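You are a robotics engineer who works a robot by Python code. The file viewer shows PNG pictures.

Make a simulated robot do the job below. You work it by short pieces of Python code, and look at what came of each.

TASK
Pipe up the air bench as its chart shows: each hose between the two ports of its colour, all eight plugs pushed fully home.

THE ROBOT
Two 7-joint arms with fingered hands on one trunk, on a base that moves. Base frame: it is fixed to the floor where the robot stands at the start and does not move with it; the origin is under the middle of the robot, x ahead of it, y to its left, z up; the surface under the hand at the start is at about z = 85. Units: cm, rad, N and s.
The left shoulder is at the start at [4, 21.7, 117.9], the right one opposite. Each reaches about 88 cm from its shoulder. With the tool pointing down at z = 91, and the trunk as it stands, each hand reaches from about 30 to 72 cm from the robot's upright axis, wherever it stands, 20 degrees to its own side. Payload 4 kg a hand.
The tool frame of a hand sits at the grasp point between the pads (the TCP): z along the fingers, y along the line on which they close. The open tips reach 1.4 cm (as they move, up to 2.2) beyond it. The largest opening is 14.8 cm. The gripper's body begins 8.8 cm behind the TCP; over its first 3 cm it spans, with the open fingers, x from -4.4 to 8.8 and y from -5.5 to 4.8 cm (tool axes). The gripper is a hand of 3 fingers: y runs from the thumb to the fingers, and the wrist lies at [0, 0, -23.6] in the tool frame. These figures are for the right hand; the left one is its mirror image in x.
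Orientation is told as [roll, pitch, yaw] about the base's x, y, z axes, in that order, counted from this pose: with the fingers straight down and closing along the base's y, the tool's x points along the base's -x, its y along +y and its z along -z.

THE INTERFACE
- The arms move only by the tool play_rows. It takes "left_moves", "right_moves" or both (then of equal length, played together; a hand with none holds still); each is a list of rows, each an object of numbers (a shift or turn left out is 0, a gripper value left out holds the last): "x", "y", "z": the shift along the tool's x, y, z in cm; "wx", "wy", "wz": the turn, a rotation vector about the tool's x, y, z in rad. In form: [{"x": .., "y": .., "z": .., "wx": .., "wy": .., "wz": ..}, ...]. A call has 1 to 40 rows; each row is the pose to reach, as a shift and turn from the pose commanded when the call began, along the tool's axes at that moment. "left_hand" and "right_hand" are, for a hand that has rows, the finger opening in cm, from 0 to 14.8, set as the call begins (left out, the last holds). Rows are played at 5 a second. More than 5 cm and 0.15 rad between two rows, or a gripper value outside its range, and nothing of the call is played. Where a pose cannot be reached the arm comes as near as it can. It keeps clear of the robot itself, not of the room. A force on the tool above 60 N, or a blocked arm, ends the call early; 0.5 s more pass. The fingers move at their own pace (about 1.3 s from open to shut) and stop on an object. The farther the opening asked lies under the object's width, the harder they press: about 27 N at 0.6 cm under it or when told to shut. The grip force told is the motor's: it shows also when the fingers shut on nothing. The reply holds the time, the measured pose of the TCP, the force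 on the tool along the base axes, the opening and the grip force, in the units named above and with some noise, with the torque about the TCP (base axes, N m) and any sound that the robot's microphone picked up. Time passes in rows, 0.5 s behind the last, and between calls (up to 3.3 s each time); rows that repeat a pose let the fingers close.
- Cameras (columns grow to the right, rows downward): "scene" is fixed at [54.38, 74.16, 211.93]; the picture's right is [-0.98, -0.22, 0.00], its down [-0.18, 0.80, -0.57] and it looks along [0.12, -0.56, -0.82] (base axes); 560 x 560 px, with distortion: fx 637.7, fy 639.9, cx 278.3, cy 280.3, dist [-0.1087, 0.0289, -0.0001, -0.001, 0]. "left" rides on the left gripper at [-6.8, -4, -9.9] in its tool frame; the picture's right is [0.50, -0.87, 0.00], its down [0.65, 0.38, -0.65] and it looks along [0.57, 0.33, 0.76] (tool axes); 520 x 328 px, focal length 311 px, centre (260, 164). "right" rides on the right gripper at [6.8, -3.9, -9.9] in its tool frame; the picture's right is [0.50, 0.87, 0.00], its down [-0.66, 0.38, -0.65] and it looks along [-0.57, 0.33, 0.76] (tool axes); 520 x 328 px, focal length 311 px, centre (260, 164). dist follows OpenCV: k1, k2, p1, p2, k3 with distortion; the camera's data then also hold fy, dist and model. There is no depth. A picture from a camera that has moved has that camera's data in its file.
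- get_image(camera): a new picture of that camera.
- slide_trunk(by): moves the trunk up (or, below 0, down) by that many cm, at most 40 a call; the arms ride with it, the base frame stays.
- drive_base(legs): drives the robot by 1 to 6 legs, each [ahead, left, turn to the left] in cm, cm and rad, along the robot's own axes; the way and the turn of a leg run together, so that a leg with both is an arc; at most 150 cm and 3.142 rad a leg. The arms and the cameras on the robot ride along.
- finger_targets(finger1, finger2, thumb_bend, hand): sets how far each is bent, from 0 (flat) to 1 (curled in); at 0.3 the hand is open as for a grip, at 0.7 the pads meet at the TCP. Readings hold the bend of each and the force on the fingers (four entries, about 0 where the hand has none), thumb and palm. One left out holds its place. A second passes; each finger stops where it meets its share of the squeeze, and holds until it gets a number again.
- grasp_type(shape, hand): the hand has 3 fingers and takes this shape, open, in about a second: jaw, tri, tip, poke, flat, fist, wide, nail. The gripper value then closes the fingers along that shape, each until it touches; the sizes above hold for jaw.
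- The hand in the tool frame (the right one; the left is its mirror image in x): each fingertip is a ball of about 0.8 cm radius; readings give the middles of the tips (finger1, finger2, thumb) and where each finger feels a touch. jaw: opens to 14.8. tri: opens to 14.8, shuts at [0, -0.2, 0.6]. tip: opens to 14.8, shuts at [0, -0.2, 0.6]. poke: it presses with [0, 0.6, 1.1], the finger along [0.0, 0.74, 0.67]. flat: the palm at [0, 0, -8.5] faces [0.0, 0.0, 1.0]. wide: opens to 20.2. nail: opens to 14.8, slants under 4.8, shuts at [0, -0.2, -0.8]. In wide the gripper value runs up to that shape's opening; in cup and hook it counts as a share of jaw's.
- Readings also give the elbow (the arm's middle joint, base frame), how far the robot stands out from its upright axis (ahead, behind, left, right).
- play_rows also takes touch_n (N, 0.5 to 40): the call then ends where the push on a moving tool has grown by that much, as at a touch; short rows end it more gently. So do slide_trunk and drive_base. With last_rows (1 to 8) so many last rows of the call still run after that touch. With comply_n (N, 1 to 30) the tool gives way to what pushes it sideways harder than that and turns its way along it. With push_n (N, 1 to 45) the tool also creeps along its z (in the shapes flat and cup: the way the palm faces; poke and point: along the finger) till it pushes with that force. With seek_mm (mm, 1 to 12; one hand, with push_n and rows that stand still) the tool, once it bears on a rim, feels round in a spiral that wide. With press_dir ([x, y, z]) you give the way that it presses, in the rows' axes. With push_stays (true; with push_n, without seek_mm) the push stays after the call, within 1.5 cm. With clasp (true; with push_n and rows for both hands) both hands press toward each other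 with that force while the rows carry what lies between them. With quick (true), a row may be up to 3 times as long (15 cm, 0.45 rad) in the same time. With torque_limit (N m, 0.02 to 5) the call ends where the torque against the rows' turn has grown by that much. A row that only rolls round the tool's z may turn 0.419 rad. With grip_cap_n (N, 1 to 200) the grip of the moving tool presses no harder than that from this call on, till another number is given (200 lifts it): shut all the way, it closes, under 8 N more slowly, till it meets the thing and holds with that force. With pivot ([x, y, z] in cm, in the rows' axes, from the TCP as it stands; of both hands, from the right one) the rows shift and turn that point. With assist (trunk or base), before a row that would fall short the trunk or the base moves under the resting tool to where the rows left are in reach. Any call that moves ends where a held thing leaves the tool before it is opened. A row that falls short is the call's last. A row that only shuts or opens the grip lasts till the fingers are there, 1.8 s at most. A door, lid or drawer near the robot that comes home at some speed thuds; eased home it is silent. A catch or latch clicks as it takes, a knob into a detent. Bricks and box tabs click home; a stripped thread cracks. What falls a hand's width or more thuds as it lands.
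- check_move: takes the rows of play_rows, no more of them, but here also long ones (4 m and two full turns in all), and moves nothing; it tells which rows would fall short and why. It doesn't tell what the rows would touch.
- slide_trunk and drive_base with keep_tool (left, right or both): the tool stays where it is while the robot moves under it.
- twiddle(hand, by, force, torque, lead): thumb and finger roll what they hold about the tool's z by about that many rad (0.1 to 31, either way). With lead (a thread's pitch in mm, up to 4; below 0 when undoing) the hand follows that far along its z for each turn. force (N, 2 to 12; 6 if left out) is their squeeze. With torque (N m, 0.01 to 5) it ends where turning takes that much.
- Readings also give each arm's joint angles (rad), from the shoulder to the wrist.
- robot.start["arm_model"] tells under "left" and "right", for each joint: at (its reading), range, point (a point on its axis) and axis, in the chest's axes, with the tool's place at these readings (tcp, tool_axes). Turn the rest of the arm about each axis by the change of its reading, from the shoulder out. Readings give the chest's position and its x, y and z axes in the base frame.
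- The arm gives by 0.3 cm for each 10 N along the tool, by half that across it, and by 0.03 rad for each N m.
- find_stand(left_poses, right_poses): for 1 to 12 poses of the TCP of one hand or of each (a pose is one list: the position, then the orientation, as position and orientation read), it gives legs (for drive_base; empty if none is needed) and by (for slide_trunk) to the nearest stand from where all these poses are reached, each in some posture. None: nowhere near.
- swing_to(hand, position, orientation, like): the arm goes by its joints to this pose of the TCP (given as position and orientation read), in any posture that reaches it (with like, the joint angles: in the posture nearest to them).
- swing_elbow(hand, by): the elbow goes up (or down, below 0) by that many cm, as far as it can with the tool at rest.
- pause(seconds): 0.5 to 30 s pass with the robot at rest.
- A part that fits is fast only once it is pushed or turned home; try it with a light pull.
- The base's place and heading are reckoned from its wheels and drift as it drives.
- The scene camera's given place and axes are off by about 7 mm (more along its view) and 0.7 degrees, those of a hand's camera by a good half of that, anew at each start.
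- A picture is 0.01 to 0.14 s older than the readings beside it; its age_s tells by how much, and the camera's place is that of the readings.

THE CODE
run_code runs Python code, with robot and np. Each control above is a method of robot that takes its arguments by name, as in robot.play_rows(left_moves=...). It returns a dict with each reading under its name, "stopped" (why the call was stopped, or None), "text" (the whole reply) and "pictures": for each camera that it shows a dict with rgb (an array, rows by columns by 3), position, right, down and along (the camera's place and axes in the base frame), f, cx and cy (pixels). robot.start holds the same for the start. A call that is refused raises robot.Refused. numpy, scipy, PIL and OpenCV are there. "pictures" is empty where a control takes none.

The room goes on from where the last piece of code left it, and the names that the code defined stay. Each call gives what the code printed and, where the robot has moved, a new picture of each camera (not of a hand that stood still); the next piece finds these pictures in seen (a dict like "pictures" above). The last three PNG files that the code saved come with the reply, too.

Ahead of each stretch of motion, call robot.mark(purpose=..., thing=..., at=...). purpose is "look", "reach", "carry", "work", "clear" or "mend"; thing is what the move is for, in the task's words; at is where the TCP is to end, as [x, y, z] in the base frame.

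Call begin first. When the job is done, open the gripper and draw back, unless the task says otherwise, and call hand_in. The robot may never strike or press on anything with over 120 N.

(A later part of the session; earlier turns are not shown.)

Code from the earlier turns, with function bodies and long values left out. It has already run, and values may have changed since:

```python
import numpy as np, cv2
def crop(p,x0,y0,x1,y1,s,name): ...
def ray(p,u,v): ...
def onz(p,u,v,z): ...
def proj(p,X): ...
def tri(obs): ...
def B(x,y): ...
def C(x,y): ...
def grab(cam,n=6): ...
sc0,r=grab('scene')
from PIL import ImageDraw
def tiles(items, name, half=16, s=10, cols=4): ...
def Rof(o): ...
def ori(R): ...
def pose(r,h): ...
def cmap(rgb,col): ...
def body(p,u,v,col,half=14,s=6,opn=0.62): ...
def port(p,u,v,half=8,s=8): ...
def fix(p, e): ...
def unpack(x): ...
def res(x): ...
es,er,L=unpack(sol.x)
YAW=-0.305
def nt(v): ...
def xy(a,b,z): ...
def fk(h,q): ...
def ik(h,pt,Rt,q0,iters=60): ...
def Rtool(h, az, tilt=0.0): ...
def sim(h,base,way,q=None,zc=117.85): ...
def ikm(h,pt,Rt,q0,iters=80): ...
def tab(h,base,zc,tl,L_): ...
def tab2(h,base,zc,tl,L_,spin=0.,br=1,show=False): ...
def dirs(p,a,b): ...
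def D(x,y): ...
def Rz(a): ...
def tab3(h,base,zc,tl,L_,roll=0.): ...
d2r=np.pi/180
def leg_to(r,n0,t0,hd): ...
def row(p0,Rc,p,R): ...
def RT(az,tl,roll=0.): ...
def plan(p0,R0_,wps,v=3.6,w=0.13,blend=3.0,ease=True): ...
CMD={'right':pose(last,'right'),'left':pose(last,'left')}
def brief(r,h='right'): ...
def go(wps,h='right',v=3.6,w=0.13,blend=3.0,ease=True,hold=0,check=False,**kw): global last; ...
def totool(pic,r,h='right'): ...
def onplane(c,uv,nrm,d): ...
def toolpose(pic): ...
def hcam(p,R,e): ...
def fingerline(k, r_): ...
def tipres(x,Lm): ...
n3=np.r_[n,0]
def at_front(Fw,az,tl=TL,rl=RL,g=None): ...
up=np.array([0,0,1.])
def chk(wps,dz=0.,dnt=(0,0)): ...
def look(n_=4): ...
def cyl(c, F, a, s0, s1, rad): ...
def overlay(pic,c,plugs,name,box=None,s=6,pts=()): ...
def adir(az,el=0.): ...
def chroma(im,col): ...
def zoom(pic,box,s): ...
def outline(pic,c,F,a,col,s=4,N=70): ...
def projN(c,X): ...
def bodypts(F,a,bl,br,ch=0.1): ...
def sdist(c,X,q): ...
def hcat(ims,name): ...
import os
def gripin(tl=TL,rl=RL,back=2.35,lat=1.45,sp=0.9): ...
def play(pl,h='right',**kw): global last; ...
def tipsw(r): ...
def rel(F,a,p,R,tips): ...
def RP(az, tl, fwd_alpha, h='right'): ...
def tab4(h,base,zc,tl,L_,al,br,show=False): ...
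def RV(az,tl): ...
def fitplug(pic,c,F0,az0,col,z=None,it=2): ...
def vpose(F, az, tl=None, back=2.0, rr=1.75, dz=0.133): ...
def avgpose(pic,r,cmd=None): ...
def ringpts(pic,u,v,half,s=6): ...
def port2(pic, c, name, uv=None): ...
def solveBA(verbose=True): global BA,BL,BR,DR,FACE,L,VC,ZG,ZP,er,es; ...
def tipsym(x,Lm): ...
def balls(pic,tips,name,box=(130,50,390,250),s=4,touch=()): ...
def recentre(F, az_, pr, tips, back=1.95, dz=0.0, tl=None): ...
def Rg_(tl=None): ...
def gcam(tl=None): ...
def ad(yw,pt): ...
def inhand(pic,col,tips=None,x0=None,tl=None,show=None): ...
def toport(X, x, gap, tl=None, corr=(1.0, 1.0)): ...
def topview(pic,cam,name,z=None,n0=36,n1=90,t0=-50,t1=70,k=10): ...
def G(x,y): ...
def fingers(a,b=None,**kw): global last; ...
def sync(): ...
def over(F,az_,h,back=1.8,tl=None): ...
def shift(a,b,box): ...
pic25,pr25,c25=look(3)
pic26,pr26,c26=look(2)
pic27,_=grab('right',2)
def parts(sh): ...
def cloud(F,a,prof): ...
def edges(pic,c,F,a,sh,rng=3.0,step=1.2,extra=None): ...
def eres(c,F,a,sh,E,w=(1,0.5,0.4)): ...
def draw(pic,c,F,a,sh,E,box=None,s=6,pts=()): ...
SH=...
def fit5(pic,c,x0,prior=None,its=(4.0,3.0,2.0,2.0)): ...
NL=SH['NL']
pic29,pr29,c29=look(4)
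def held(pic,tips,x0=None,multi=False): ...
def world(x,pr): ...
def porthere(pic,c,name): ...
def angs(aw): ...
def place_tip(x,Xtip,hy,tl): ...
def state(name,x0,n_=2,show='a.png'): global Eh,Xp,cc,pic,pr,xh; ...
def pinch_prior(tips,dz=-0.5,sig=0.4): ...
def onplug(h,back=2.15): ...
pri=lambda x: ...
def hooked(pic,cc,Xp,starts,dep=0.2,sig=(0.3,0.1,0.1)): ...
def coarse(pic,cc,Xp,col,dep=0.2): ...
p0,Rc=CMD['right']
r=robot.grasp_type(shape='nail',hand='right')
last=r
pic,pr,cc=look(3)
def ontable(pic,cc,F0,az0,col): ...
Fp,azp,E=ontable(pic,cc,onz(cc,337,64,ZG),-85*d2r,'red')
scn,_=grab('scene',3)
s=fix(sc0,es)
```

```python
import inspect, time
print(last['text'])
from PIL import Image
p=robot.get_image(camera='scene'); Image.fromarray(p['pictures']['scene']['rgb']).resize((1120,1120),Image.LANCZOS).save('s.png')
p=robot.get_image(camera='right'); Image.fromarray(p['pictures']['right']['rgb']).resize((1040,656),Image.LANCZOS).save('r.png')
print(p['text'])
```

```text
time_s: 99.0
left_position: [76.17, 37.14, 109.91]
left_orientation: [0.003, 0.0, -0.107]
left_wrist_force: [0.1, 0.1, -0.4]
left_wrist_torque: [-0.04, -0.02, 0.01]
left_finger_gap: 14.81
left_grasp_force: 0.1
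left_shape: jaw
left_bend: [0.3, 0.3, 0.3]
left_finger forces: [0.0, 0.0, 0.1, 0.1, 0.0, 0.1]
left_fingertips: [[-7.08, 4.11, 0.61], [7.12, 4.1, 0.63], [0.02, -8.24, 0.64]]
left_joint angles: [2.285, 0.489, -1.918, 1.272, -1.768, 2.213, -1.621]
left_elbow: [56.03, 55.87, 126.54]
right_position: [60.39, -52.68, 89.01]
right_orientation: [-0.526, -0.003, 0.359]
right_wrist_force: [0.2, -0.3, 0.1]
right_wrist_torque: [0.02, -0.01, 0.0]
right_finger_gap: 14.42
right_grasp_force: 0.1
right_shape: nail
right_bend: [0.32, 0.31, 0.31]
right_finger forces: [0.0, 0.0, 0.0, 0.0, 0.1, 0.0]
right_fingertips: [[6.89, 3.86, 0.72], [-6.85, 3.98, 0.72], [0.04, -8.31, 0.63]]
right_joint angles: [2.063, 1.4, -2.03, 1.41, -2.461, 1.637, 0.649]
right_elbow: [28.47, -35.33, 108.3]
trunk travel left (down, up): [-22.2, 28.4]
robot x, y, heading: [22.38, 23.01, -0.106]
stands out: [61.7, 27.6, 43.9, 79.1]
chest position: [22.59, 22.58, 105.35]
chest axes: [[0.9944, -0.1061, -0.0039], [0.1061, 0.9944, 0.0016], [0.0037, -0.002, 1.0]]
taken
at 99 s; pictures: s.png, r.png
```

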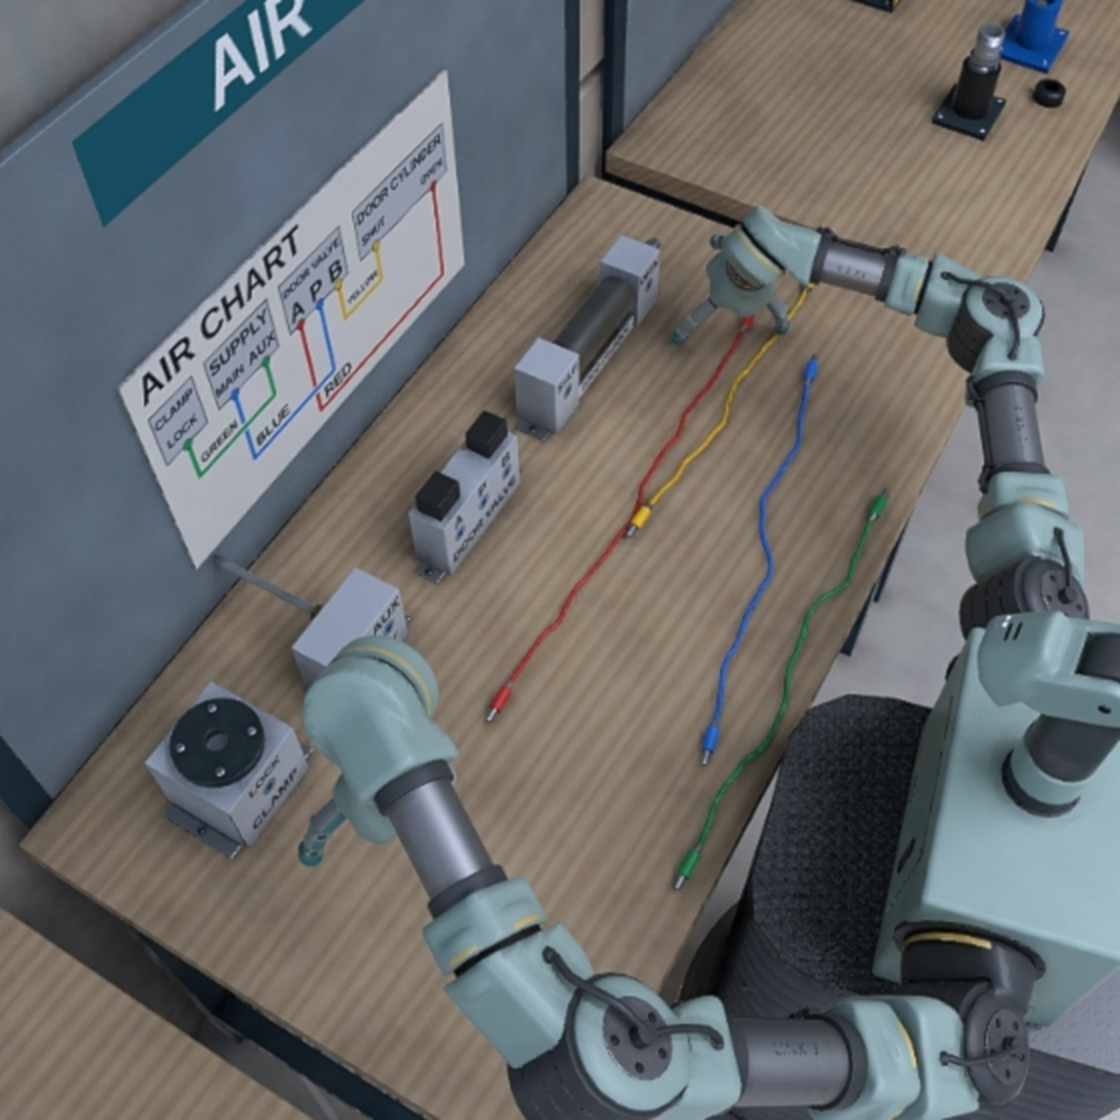

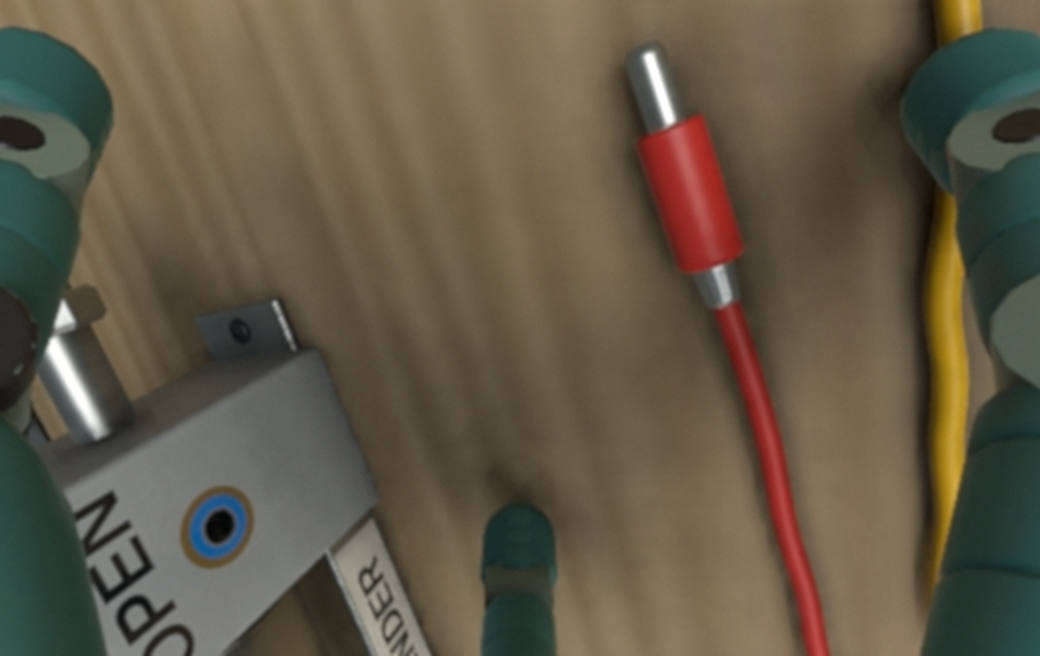

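```python
def big(p,s=2,g=0.7): return Image.fromarray(np.clip(255*(cv2.resize(p['rgb'],None,fx=s,fy=s,interpolation=cv2.INTER_CUBIC)/255.)**g,0,255).astype(np.uint8))
o=Image.new('RGB',(2080,1312))
for i,p_ in enumerate([pic25,pic26,pic27,pic29]): o.paste(big(p_),((i%2)*1040,(i//2)*656))
o.save('a.png')
pl_,_=grab('left',6); big(pl_,3).save('b.png')
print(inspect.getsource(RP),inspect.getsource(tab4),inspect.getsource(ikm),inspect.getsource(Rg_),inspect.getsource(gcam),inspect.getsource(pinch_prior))
for j in robot.start['arm_model']['right']['joints'] if 'joints' in robot.start['arm_model']['right'] else [robot.start['arm_model']['right']]: print(j)
```

```text
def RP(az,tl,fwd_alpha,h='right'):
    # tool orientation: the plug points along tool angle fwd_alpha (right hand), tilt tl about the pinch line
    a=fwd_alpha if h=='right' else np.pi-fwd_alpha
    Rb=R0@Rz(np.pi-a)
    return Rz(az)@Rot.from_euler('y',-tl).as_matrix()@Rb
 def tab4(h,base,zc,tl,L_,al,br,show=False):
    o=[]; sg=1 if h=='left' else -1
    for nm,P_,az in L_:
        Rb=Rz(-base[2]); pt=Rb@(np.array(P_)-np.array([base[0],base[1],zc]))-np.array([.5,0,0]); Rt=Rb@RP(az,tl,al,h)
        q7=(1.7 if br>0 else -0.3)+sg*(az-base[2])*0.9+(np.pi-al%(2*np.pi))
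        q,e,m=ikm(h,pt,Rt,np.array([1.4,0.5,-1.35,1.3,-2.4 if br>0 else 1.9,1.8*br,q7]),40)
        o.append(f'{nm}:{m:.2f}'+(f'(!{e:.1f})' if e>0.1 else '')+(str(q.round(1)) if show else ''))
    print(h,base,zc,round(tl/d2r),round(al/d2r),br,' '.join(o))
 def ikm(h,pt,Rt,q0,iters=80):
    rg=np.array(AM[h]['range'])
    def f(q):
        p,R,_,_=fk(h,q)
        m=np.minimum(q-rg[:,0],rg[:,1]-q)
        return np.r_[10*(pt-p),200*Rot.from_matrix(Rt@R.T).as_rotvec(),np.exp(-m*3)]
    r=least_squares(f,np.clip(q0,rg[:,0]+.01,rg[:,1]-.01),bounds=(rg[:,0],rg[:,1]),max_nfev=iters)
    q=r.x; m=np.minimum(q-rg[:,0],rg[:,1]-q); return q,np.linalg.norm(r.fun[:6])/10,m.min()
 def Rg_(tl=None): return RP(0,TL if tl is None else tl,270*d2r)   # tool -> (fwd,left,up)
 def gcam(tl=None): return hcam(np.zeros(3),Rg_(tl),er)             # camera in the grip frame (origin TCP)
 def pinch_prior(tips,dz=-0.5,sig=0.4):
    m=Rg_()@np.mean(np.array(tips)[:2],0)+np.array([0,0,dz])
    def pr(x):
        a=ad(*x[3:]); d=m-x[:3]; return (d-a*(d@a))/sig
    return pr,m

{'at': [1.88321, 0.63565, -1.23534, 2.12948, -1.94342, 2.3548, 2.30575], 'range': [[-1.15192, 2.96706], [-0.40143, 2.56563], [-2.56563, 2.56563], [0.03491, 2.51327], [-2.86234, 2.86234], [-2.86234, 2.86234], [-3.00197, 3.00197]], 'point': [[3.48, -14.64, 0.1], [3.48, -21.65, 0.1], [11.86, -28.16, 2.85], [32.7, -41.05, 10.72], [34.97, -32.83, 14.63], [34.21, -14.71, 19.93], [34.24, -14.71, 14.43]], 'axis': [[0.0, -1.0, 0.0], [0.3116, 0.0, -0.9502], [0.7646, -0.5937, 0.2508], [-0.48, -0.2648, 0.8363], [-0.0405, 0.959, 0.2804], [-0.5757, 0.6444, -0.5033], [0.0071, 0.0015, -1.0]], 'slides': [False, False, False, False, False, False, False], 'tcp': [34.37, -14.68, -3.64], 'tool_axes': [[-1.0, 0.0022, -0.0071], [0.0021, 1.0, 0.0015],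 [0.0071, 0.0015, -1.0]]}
at 99 s; pictures: b.png
```

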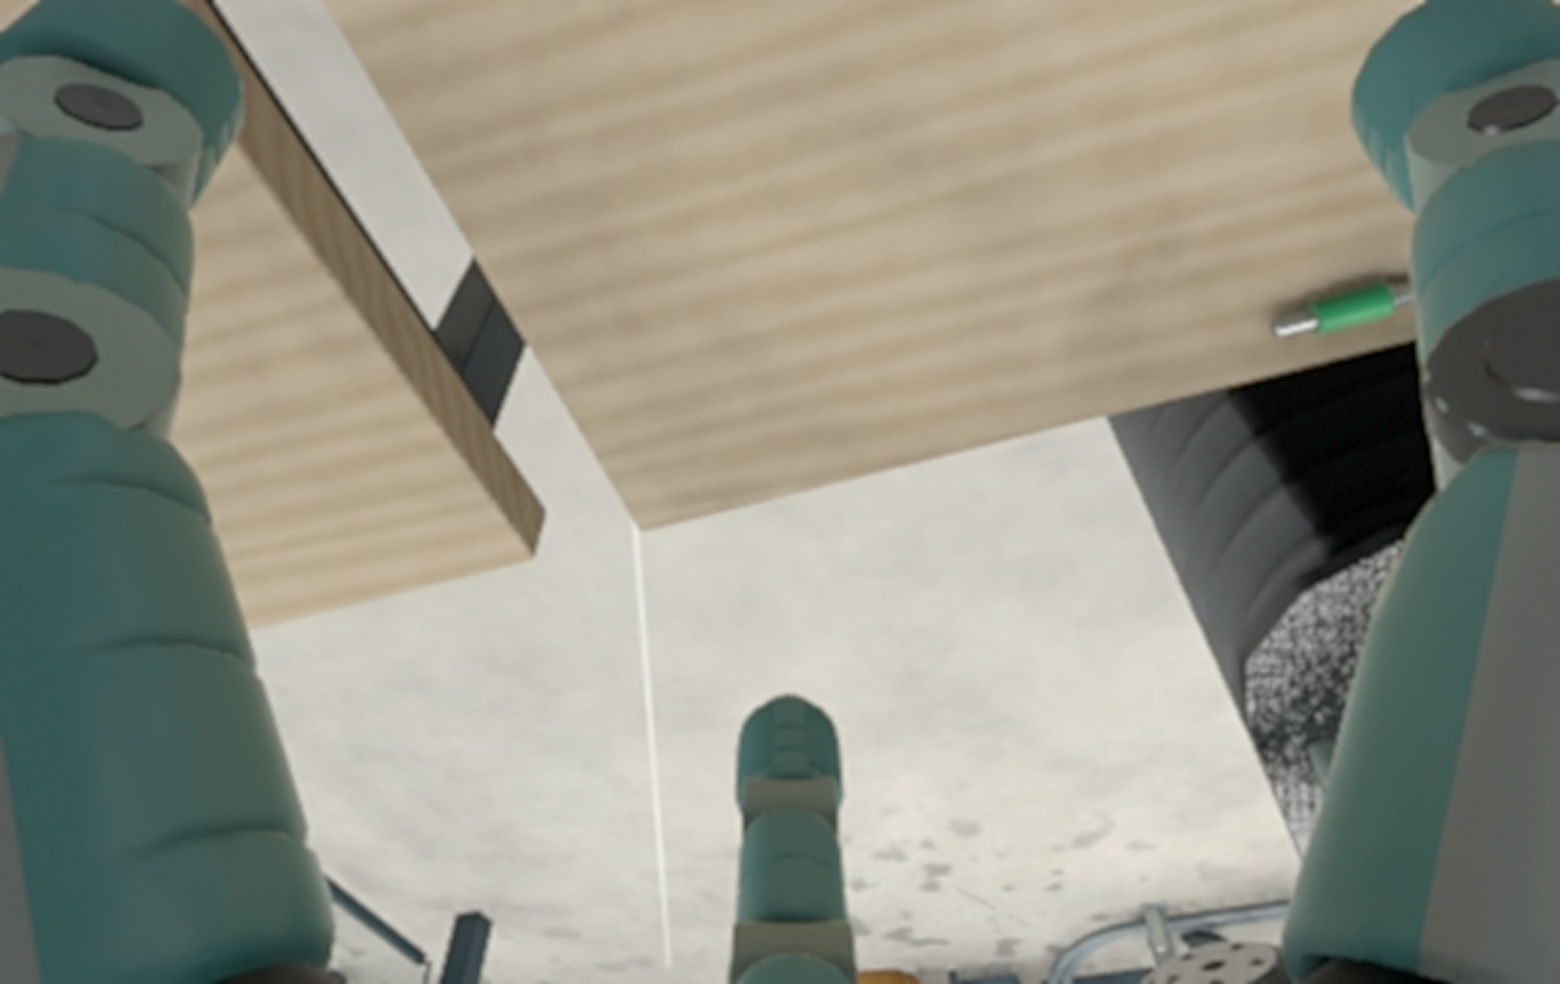

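View a.png

```text
The path a.png is not an absolute path, it should start with `/`. Maybe you meant /a.png?
```

```python
o.resize((1560,984),Image.LANCZOS).save('m1.png'); print(os.getcwd())
```

```text
/workdir/runs/start0
at 99 s; pictures: m1.png
```

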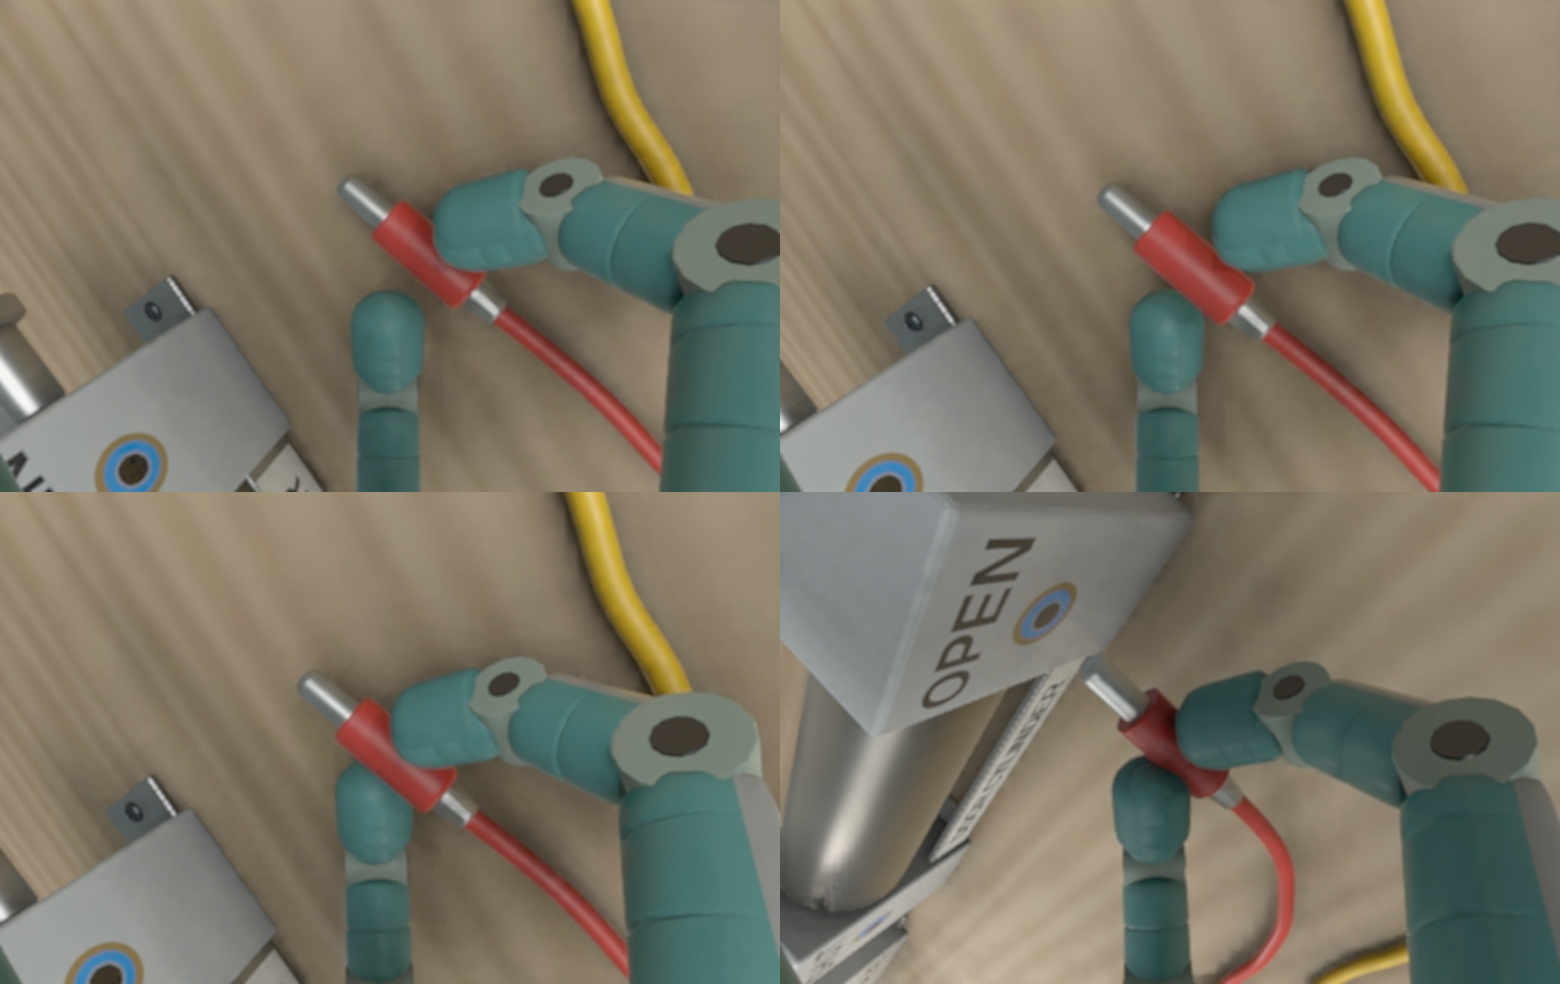

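```python
names=['pic14','pic15','pic16','pic18','pic19','pic20','pic21','pic22','pic23','pic24','pic28','picH']
o=Image.new('RGB',(1560,1312))
for i,k in enumerate(names):
    im=big(globals()[k],1); ImageDraw.Draw(im).text((5,5),k,fill=(255,255,0)); o.paste(im,((i%3)*520,(i//3)*328))
o.save('m2.png')
for k in ['dat','dj','mj','J','Mm','b0','TJ','TIPO','nf','G','x16','x20','x27','x28','x29','xH']:
    v_=globals()[k]; print(k, (np.round(v_,2).tolist() if isinstance(v_,np.ndarray) and v_.size<60 else str(v_)[:900]))
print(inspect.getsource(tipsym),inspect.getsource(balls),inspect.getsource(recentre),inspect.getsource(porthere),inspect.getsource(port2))
```

```text
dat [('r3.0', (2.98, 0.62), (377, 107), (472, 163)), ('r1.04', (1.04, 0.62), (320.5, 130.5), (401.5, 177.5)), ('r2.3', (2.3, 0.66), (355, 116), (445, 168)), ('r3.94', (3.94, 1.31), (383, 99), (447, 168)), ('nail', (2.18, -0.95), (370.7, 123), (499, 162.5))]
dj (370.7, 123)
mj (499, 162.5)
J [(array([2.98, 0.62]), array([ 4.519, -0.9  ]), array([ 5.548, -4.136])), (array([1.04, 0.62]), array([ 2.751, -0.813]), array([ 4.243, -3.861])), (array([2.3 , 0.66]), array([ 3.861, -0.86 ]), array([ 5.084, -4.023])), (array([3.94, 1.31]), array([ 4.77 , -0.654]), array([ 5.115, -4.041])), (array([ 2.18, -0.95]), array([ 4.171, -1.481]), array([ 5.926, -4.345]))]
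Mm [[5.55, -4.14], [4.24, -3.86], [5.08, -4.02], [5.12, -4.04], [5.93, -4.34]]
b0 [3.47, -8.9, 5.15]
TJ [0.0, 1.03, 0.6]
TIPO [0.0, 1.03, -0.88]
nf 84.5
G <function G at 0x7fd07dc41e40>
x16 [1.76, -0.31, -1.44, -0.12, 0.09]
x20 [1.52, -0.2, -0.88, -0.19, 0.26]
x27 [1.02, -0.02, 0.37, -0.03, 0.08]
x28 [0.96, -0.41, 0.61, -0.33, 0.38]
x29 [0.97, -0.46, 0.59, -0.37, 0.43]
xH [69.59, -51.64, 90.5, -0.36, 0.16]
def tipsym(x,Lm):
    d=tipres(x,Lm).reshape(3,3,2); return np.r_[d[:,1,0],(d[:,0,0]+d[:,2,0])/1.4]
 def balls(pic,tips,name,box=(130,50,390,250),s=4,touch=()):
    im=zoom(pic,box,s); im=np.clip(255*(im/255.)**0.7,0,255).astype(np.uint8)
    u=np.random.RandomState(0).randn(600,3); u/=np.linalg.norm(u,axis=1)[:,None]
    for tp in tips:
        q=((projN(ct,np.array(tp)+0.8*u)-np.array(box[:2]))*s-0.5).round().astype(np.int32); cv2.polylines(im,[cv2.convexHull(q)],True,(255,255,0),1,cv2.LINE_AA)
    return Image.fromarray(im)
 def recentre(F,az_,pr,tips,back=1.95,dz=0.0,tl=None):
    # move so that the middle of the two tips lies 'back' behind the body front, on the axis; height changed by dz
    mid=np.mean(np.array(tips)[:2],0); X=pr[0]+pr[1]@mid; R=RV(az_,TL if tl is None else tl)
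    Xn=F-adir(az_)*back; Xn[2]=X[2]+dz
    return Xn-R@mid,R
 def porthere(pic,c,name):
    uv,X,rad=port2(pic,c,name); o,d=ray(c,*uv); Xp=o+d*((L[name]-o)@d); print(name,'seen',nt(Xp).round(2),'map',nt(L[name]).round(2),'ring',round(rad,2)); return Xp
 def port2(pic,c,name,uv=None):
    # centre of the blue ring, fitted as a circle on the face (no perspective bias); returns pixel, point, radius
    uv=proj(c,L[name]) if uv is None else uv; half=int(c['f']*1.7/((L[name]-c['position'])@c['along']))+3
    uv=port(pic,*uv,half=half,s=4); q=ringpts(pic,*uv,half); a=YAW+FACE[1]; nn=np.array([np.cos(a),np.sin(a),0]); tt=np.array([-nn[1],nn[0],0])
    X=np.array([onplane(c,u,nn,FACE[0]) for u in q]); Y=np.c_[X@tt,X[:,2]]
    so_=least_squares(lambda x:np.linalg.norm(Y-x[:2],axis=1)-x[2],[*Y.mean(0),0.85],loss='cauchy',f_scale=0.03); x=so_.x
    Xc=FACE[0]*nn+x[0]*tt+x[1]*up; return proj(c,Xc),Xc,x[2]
at 99 s; pictures: m2.png
```

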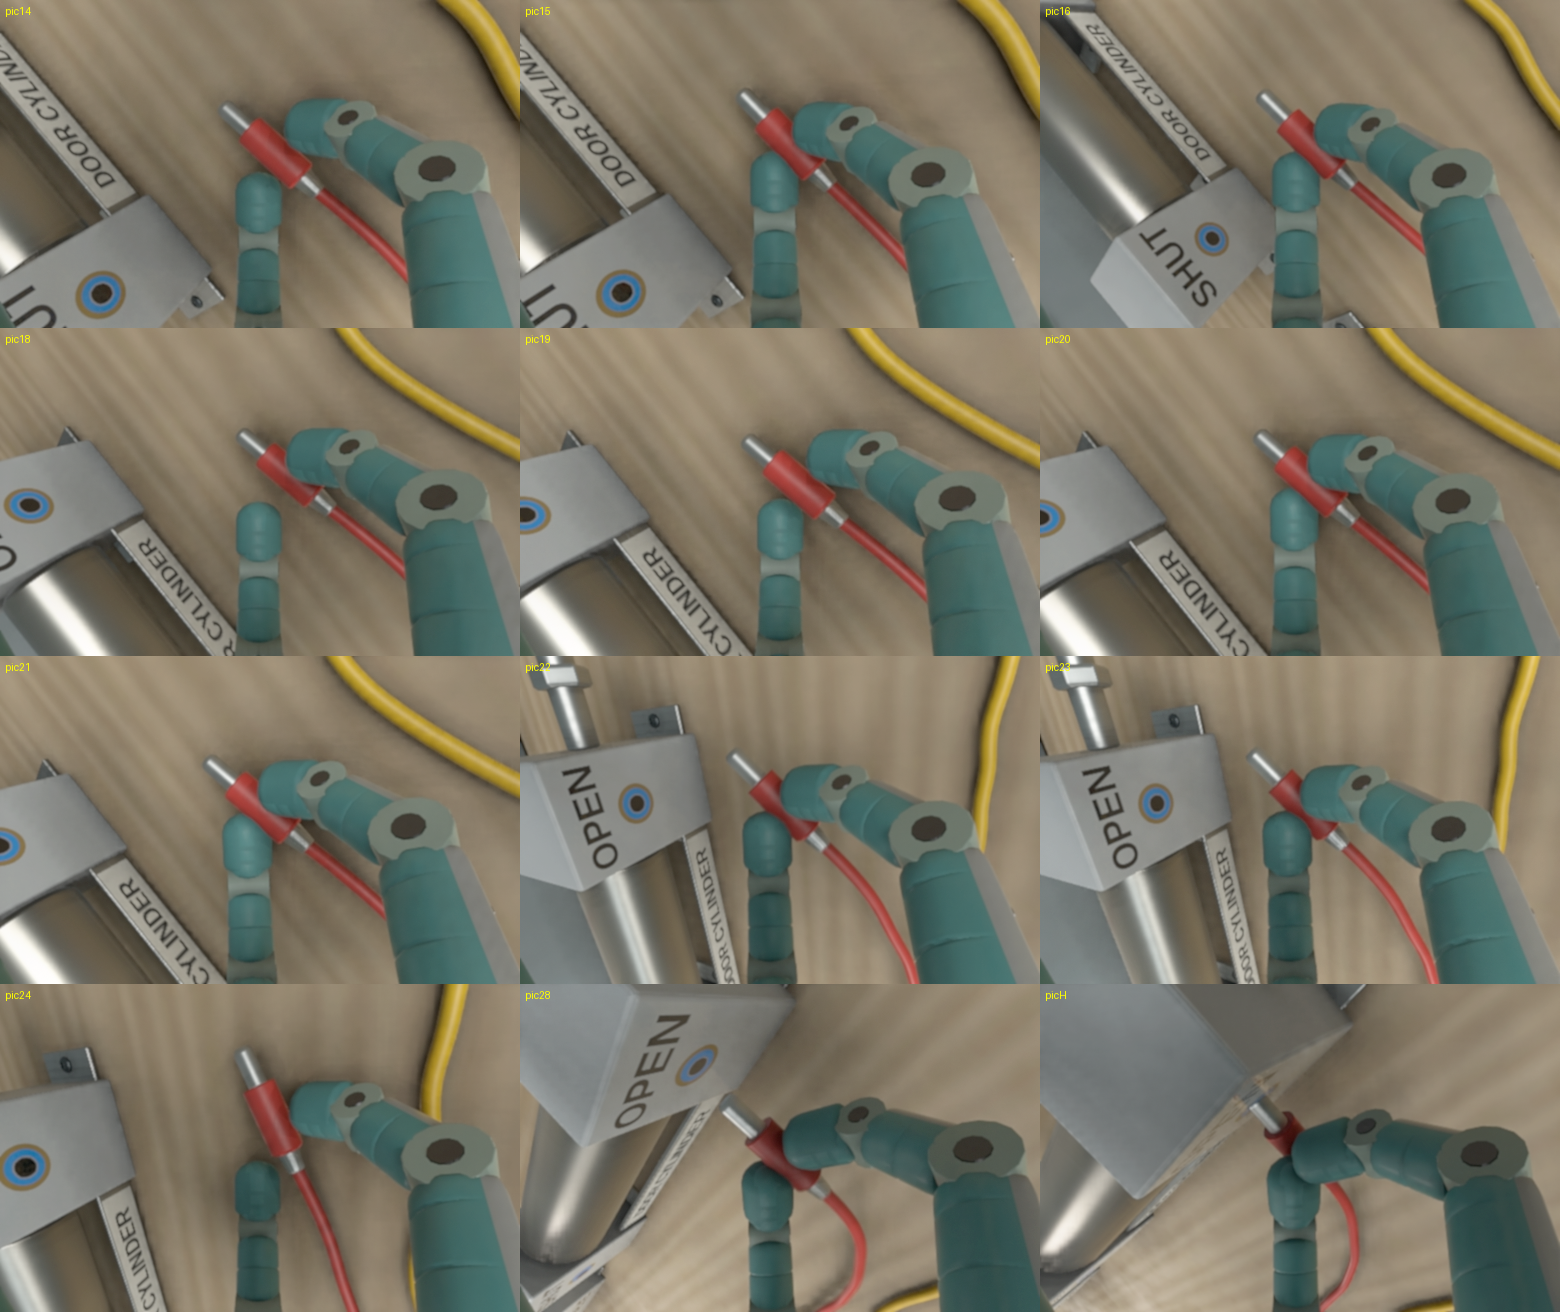

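```python
sync()
for tl_ in (10,15,20,25):
    print(tl_,chk([over(Fp,azp,3.5,2.1,tl_*d2r),over(Fp,azp,-0.3,2.1,tl_*d2r)]))
base=(22.38,23.01,-0.106)
PL=[('redR',xy(70.5,-32.7,85.2),-84*d2r+YAW),('yelR',xy(66,-44.2,85.2),-91*d2r+YAW),('yelL',xy(67.5,2.6,85.2),90*d2r+YAW),('redL',xy(69.4,32.4,85.2),90*d2r+YAW),('bluR',xy(59,-28.5,85.2),-74*d2r+YAW)]
for tl_ in (0,10,15,20,30): tab4('right',base,105.3,tl_*d2r,PL,270*d2r,1)
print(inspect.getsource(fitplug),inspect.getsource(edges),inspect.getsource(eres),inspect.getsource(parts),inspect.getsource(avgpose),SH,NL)
```

```text
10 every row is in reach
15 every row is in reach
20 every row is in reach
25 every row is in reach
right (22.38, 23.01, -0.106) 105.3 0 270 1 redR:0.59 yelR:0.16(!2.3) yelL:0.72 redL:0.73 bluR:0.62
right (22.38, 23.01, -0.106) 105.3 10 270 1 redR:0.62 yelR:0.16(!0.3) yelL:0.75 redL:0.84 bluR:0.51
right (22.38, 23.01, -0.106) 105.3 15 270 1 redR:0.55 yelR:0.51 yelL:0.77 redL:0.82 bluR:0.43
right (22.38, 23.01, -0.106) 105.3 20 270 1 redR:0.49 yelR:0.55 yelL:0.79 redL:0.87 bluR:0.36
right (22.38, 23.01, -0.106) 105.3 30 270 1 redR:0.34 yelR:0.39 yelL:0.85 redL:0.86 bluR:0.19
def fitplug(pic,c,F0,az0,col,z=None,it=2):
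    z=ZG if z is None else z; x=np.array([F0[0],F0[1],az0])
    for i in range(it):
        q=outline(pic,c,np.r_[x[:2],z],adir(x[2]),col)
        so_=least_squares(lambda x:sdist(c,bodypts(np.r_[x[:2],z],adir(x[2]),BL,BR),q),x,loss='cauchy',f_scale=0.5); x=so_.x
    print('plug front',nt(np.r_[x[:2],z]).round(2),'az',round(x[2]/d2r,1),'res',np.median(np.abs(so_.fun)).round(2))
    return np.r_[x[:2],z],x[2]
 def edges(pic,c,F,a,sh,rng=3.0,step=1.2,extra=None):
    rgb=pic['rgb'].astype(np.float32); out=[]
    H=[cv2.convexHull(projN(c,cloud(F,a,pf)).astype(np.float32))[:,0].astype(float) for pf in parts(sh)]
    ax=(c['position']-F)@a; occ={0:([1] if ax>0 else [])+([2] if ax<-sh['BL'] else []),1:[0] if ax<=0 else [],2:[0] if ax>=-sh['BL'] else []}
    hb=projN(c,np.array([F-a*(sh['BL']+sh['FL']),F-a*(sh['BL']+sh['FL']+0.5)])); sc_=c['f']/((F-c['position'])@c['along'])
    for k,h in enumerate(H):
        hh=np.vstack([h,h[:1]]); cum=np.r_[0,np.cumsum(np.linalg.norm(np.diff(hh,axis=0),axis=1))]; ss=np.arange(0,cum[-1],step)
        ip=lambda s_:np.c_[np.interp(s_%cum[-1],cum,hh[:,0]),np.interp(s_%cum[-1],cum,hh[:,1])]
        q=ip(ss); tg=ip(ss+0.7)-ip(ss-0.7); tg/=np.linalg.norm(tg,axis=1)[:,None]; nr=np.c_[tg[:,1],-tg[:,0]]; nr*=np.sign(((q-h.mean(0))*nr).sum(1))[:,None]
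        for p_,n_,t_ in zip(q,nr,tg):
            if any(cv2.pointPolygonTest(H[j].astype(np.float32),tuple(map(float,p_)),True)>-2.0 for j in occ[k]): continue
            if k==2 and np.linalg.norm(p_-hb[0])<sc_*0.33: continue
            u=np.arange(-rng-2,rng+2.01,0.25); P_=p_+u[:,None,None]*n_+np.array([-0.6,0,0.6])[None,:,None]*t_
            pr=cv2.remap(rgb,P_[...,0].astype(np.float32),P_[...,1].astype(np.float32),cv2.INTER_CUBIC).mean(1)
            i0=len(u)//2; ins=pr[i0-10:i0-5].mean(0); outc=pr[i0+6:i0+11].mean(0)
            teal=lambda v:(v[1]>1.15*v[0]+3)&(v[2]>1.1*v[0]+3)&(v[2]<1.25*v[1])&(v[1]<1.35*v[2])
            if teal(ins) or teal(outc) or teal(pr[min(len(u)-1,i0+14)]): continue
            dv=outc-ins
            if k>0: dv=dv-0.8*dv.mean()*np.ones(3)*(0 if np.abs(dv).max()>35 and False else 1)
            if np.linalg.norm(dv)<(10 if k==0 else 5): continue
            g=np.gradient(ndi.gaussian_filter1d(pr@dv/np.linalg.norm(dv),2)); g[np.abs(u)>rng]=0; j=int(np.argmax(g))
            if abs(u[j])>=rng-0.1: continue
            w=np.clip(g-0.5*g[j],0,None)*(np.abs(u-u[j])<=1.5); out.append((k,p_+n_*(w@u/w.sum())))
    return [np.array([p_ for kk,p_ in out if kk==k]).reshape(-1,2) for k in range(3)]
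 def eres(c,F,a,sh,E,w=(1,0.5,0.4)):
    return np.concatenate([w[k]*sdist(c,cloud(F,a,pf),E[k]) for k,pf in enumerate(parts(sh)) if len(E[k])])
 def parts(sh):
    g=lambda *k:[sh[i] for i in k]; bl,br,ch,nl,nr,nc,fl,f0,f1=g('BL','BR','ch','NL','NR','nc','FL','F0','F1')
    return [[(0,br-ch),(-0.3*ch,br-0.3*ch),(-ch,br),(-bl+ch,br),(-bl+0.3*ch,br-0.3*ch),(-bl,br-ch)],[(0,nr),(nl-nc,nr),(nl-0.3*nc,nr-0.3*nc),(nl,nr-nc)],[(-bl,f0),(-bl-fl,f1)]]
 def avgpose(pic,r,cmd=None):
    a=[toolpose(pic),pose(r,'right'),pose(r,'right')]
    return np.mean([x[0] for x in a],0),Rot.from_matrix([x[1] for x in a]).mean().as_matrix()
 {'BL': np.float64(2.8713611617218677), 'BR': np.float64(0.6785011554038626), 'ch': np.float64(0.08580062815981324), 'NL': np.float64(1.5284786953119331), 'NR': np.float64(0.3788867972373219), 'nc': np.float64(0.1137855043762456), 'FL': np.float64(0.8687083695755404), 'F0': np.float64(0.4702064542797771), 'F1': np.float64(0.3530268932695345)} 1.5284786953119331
at 99 s; pictures: scene
```

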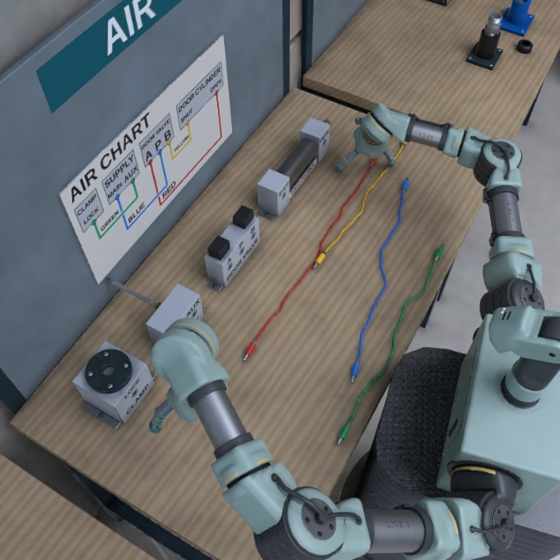

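```python
TP=15*d2r
pg,Rg=over(Fp,azp,-0.1,2.1,TP)
robot.mark(purpose='mend',thing='red hose, right plug',at=pg.round(1).tolist())
r=go([over(Fp,azp,3.6,2.1,TP)],v=2.0,w=0.09,hold=2,right_hand=2.6)
if r['stopped'] is None:
    last=r=robot.finger_targets(hand='right',thumb_bend=0); brief(r)
    pic,pr,cc=look(4); F_,az_,E=ontable(pic,cc,Fp,azp,'red')
    print(rel(F_,adir(az_),*pr,r['right_fingertips']).round(2))
    draw(pic,cc,F_,adir(az_),SH,E).save('m3.png')
```

```text
t 102.0 stopped None | nt [ 70.39 -33.79  88.74] ori [-14.8   0.    5.8] F(nt) [-0.8  0.4  0.1] T [ 0.04 -0.02 -0.02]
  gap 2.43 grip 0.0 bend [0.71, 0.71, 0.56] ff [0.0, 0.1, 0.0, 0.1, 0.0, 0.0] tips [[1.49, 0.9, -0.87], [-1.62, 0.85, -0.89], [0.05, -2.02, -0.95]] q [ 2.04  1.25 -2.06  1.01 -2.29  1.89  0.78] elbow [ 42. -23. 110.] chest z 105.35
  > right_mean force: [0.14, -0.24, -0.1]
  > right joints allow a turn about the tool's z of: [2.269, -3.84]
t 103.3 stopped None | nt [ 70.4  -33.79  88.74] ori [-14.8   0.    5.8] F(nt) [-0.2  0.5 -0.4] T [-0.02 -0.02 -0.04]
  gap 10.67 grip 0.0 bend [0.68, 0.68, 0.0] ff [0.1, 0.1, 0.0, 0.1, 0.0, 0.0] tips [[1.82, 1.02, -0.8], [-1.79, 1.04, -0.8], [-0.01, -11.02, -1.29]] q [ 2.04  1.25 -2.06  1.01 -2.29  1.89  0.78] elbow [ 42. -23. 110.] chest z 105.35
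  > right_mean force: [-0.08, -0.05, 0.03]
plug front [ 70.52 -34.87  85.68] az -84.1 res 0.11
 edge fit [ 70.6  -34.83  85.55] -83.8 0.14
[[-2.25 -1.86  3.73]
 [-2.25  1.75  3.73]
 [ 9.28 -0.1   7.29]]
at 103 s; pictures: scene, right, m3.png
```

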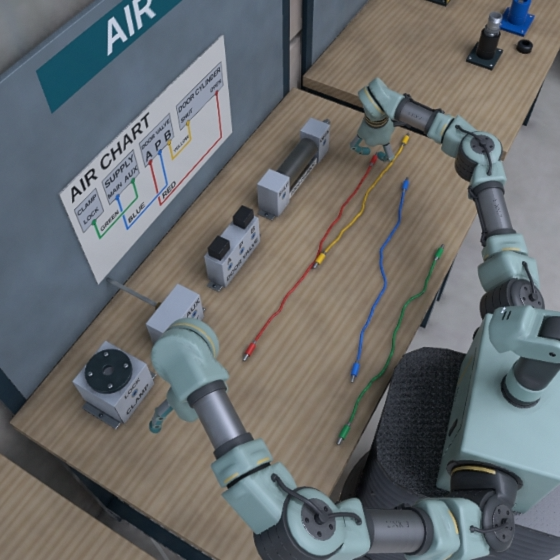

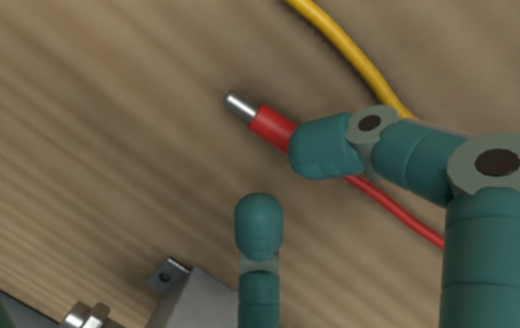

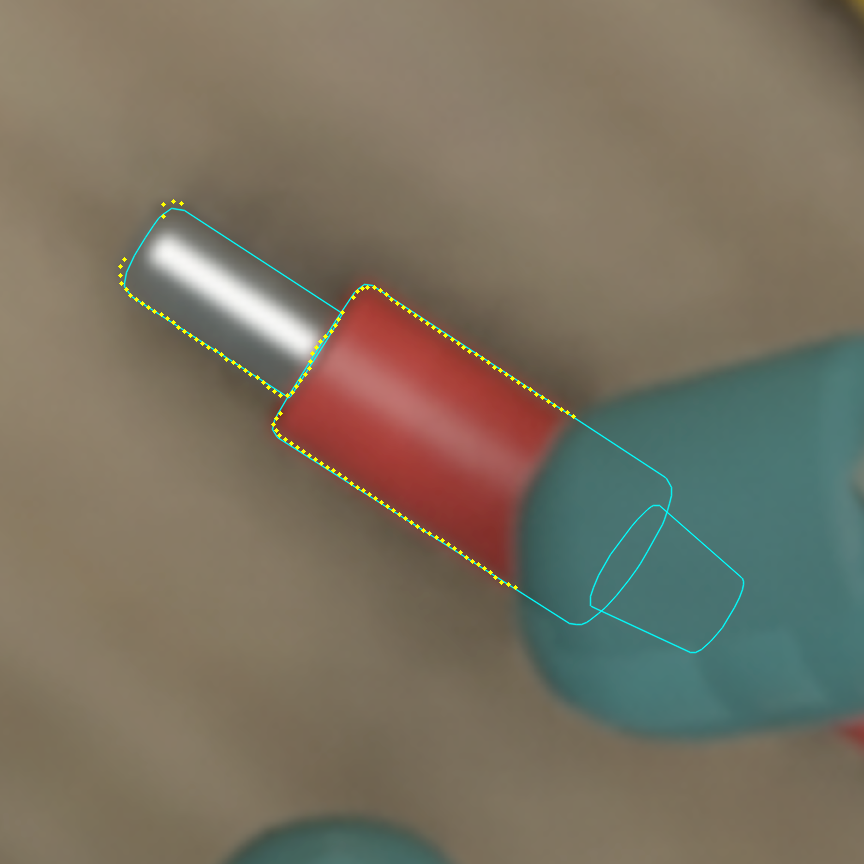

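```python
TIPO=np.array([0,1.03,-0.8]); Fp=xy(70.6,-34.8,ZG); azp=-84*d2r
W=[over(Fp,azp,h_,2.1,TP) for h_ in (3.0,2.0,1.1,0.5,0.15,-0.05,-0.2,-0.35,-0.45)]
r=play(W,touch_n=5)
pic,pr,cc=look(4); F_,az_,E=ontable(pic,cc,Fp,azp,'red'); F_[2]=ZG
print(rel(F_,adir(az_),*pr,r['right_fingertips']).round(2))
draw(pic,cc,F_,adir(az_),SH,E).save('m4.png')
```

```text
t 106.0 stopped stopped in row 9 (right hand): the force on the tool changed by as much as was asked; the commanded pose now lies on the row's line, as far along as the tool got | nt [ 70.47 -33.82  85.41] ori [-14.8   0.2   6. ] F(nt) [0.2 0.1 2.4] T [ 0.07  0.07 -0.03]
  gap 10.76 grip 0.1 bend [0.68, 0.68, 0.0] ff [0.0, 0.1, 0.0, 0.0, 0.0, 0.1] tips [[1.84, 1.07, -0.77], [-1.79, 1.04, -0.8], [-0.02, -11.09, -1.4]] q [ 1.94  1.27 -2.03  1.03 -2.24  1.8   0.85] elbow [ 42. -23. 109.] chest z 105.35
  > right joints allow a turn about the tool's z of: [2.269, -3.84]
  > stopped in row 9 (right hand): the force on the tool changed by as much as was asked; the commanded pose now lies on the row's line, as far along as the tool got
plug front [ 70.65 -34.8   85.68] az -84.5 res 0.2
 edge fit [ 70.68 -34.78  85.68] -83.6 0.23
[[-2.26 -1.97  0.21]
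 [-2.21  1.66  0.23]
 [ 9.36 -0.18  3.92]]
at 106 s; pictures: scene, right, m4.png
```

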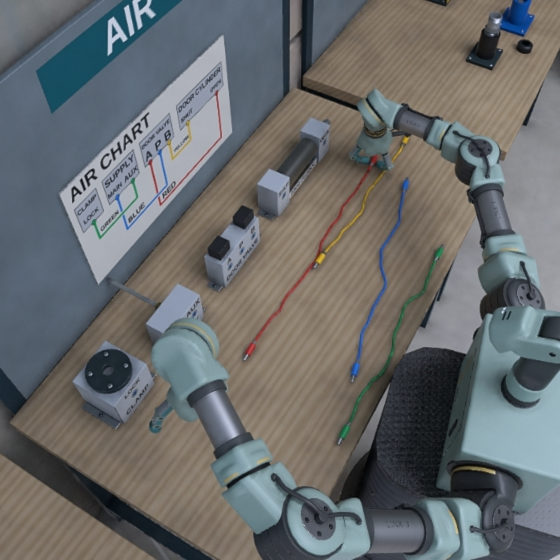

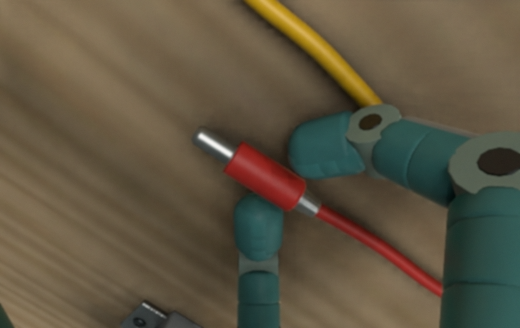

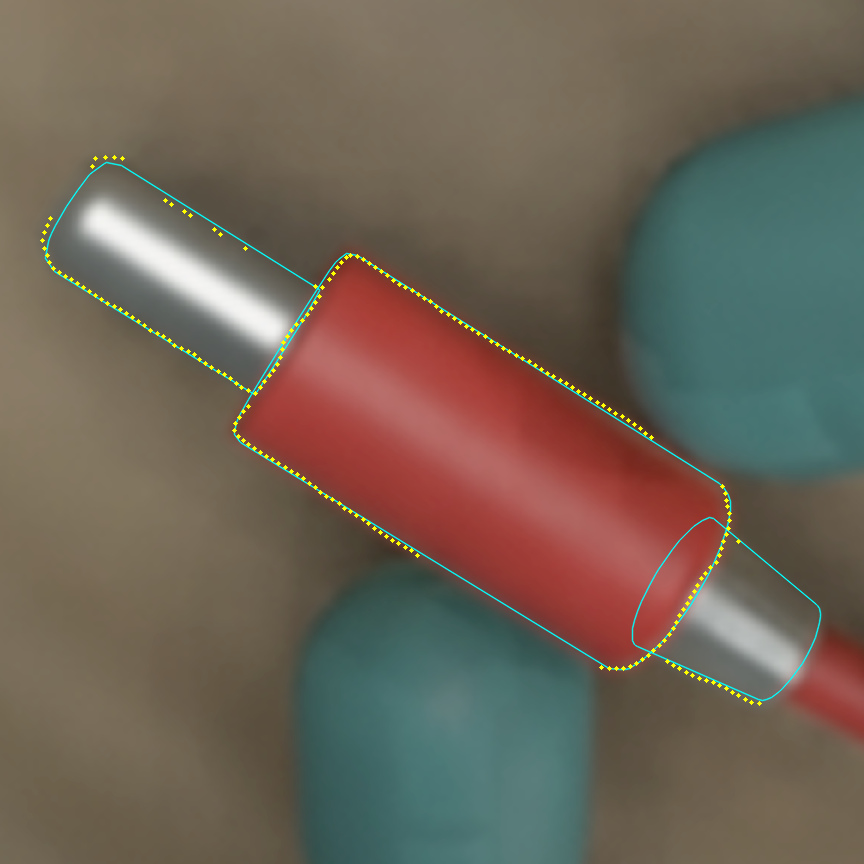

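```python
print(last['text'][last['text'].find('right_position'):][:900])
TP=5*d2r; Fp=xy(70.68,-34.78,ZG); azp=-84*d2r
W=[over(Fp,azp,h_,2.15,t_*d2r) for h_,t_ in ((0.1,12),(0.1,8),(0.05,5),(-0.1,5),(-0.22,5),(-0.34,5),(-0.45,5))]
r=play(W,touch_n=5)
pic,pr,cc=look(4); F_,az_,E=ontable(pic,cc,Fp,azp,'red'); F_[2]=ZG
print(rel(F_,adir(az_),*pr,r['right_fingertips']).round(2))
draw(pic,cc,F_,adir(az_),SH,E).save('m5.png')
```

```text
right_position: [57.06, -53.42, 85.41]
right_orientation: [-0.258, 0.004, -0.201]
right_wrist_force: [0.2, 0.0, 2.4]
right_wrist_torque: [0.09, 0.05, -0.03]
right_finger_gap: 10.76
right_grasp_force: 0.1
right_shape: fingers
right_bend: [0.68, 0.68, 0.0]
right_finger forces: [0.0, 0.1, 0.0, 0.0, 0.0, 0.1]
right_fingertips: [[1.84, 1.07, -0.77], [-1.79, 1.04, -0.8], [-0.02, -11.09, -1.4]]
right_joint angles: [1.943, 1.269, -2.033, 1.026, -2.243, 1.801, 0.848]
right_elbow: [33.14, -34.37, 109.17]
right joints allow a turn about the tool's z of: [2.269, -3.84]
trunk travel left (down, up): [-22.4, 28.2]
robot x, y, heading: [22.38, 23.01, -0.106]
stands out: [61.7, 27.6, 44.0, 83.6]
chest position: [22.57, 22.58, 105.35]
chest axes: [[0.9943, -0.1061, -0.0039], [0.1061, 0.9944, 0.0014], [0.0037, -0.0018, 1.0]]
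stopped in row 9 (right hand): the force on the tool changed by as much as was as
t 108.1 stopped stopped in row 7 (right hand): the force on the tool changed by as much as was asked; the commanded pose now lies on the row's line, as far along as the tool got | nt [ 70.67 -33.9   84.98] ori [-5.2  0.   6.1] F(nt) [0.2 0.5 1.4] T [ 0.    0.   -0.02]
  gap 10.73 grip 0.8 bend [0.68, 0.69, 0.0] ff [0.5, 1.2, 0.0, 0.0, 0.0, 0.0] tips [[1.76, 0.98, -0.95], [-1.79, 1.04, -0.8], [-0.02, -11.09, -1.4]] q [ 1.87  1.21 -1.99  0.76 -2.06  1.83  0.62] elbow [ 44. -22. 109.] chest z 105.35
  > right_touch: [[1.3, 1.23, -0.08], [-1.33, 1.23, -0.17], -]
  > right joints allow a turn about the tool's z of: [2.443, -3.665]
  > stopped in row 7 (right hand): the force on the tool changed by as much as was asked; the commanded pose now lies on the row's line, as far along as the tool got
plug front [ 70.58 -34.93  85.68] az -84.1 res 0.11
 edge fit [ 70.63 -34.88  85.63] -83.8 0.19
[[-2.05 -1.61  0.16]
 [-2.09  1.94  0.  ]
 [ 9.93  0.15  1.7 ]]
at 108 s; pictures: scene, right, m5.png
```

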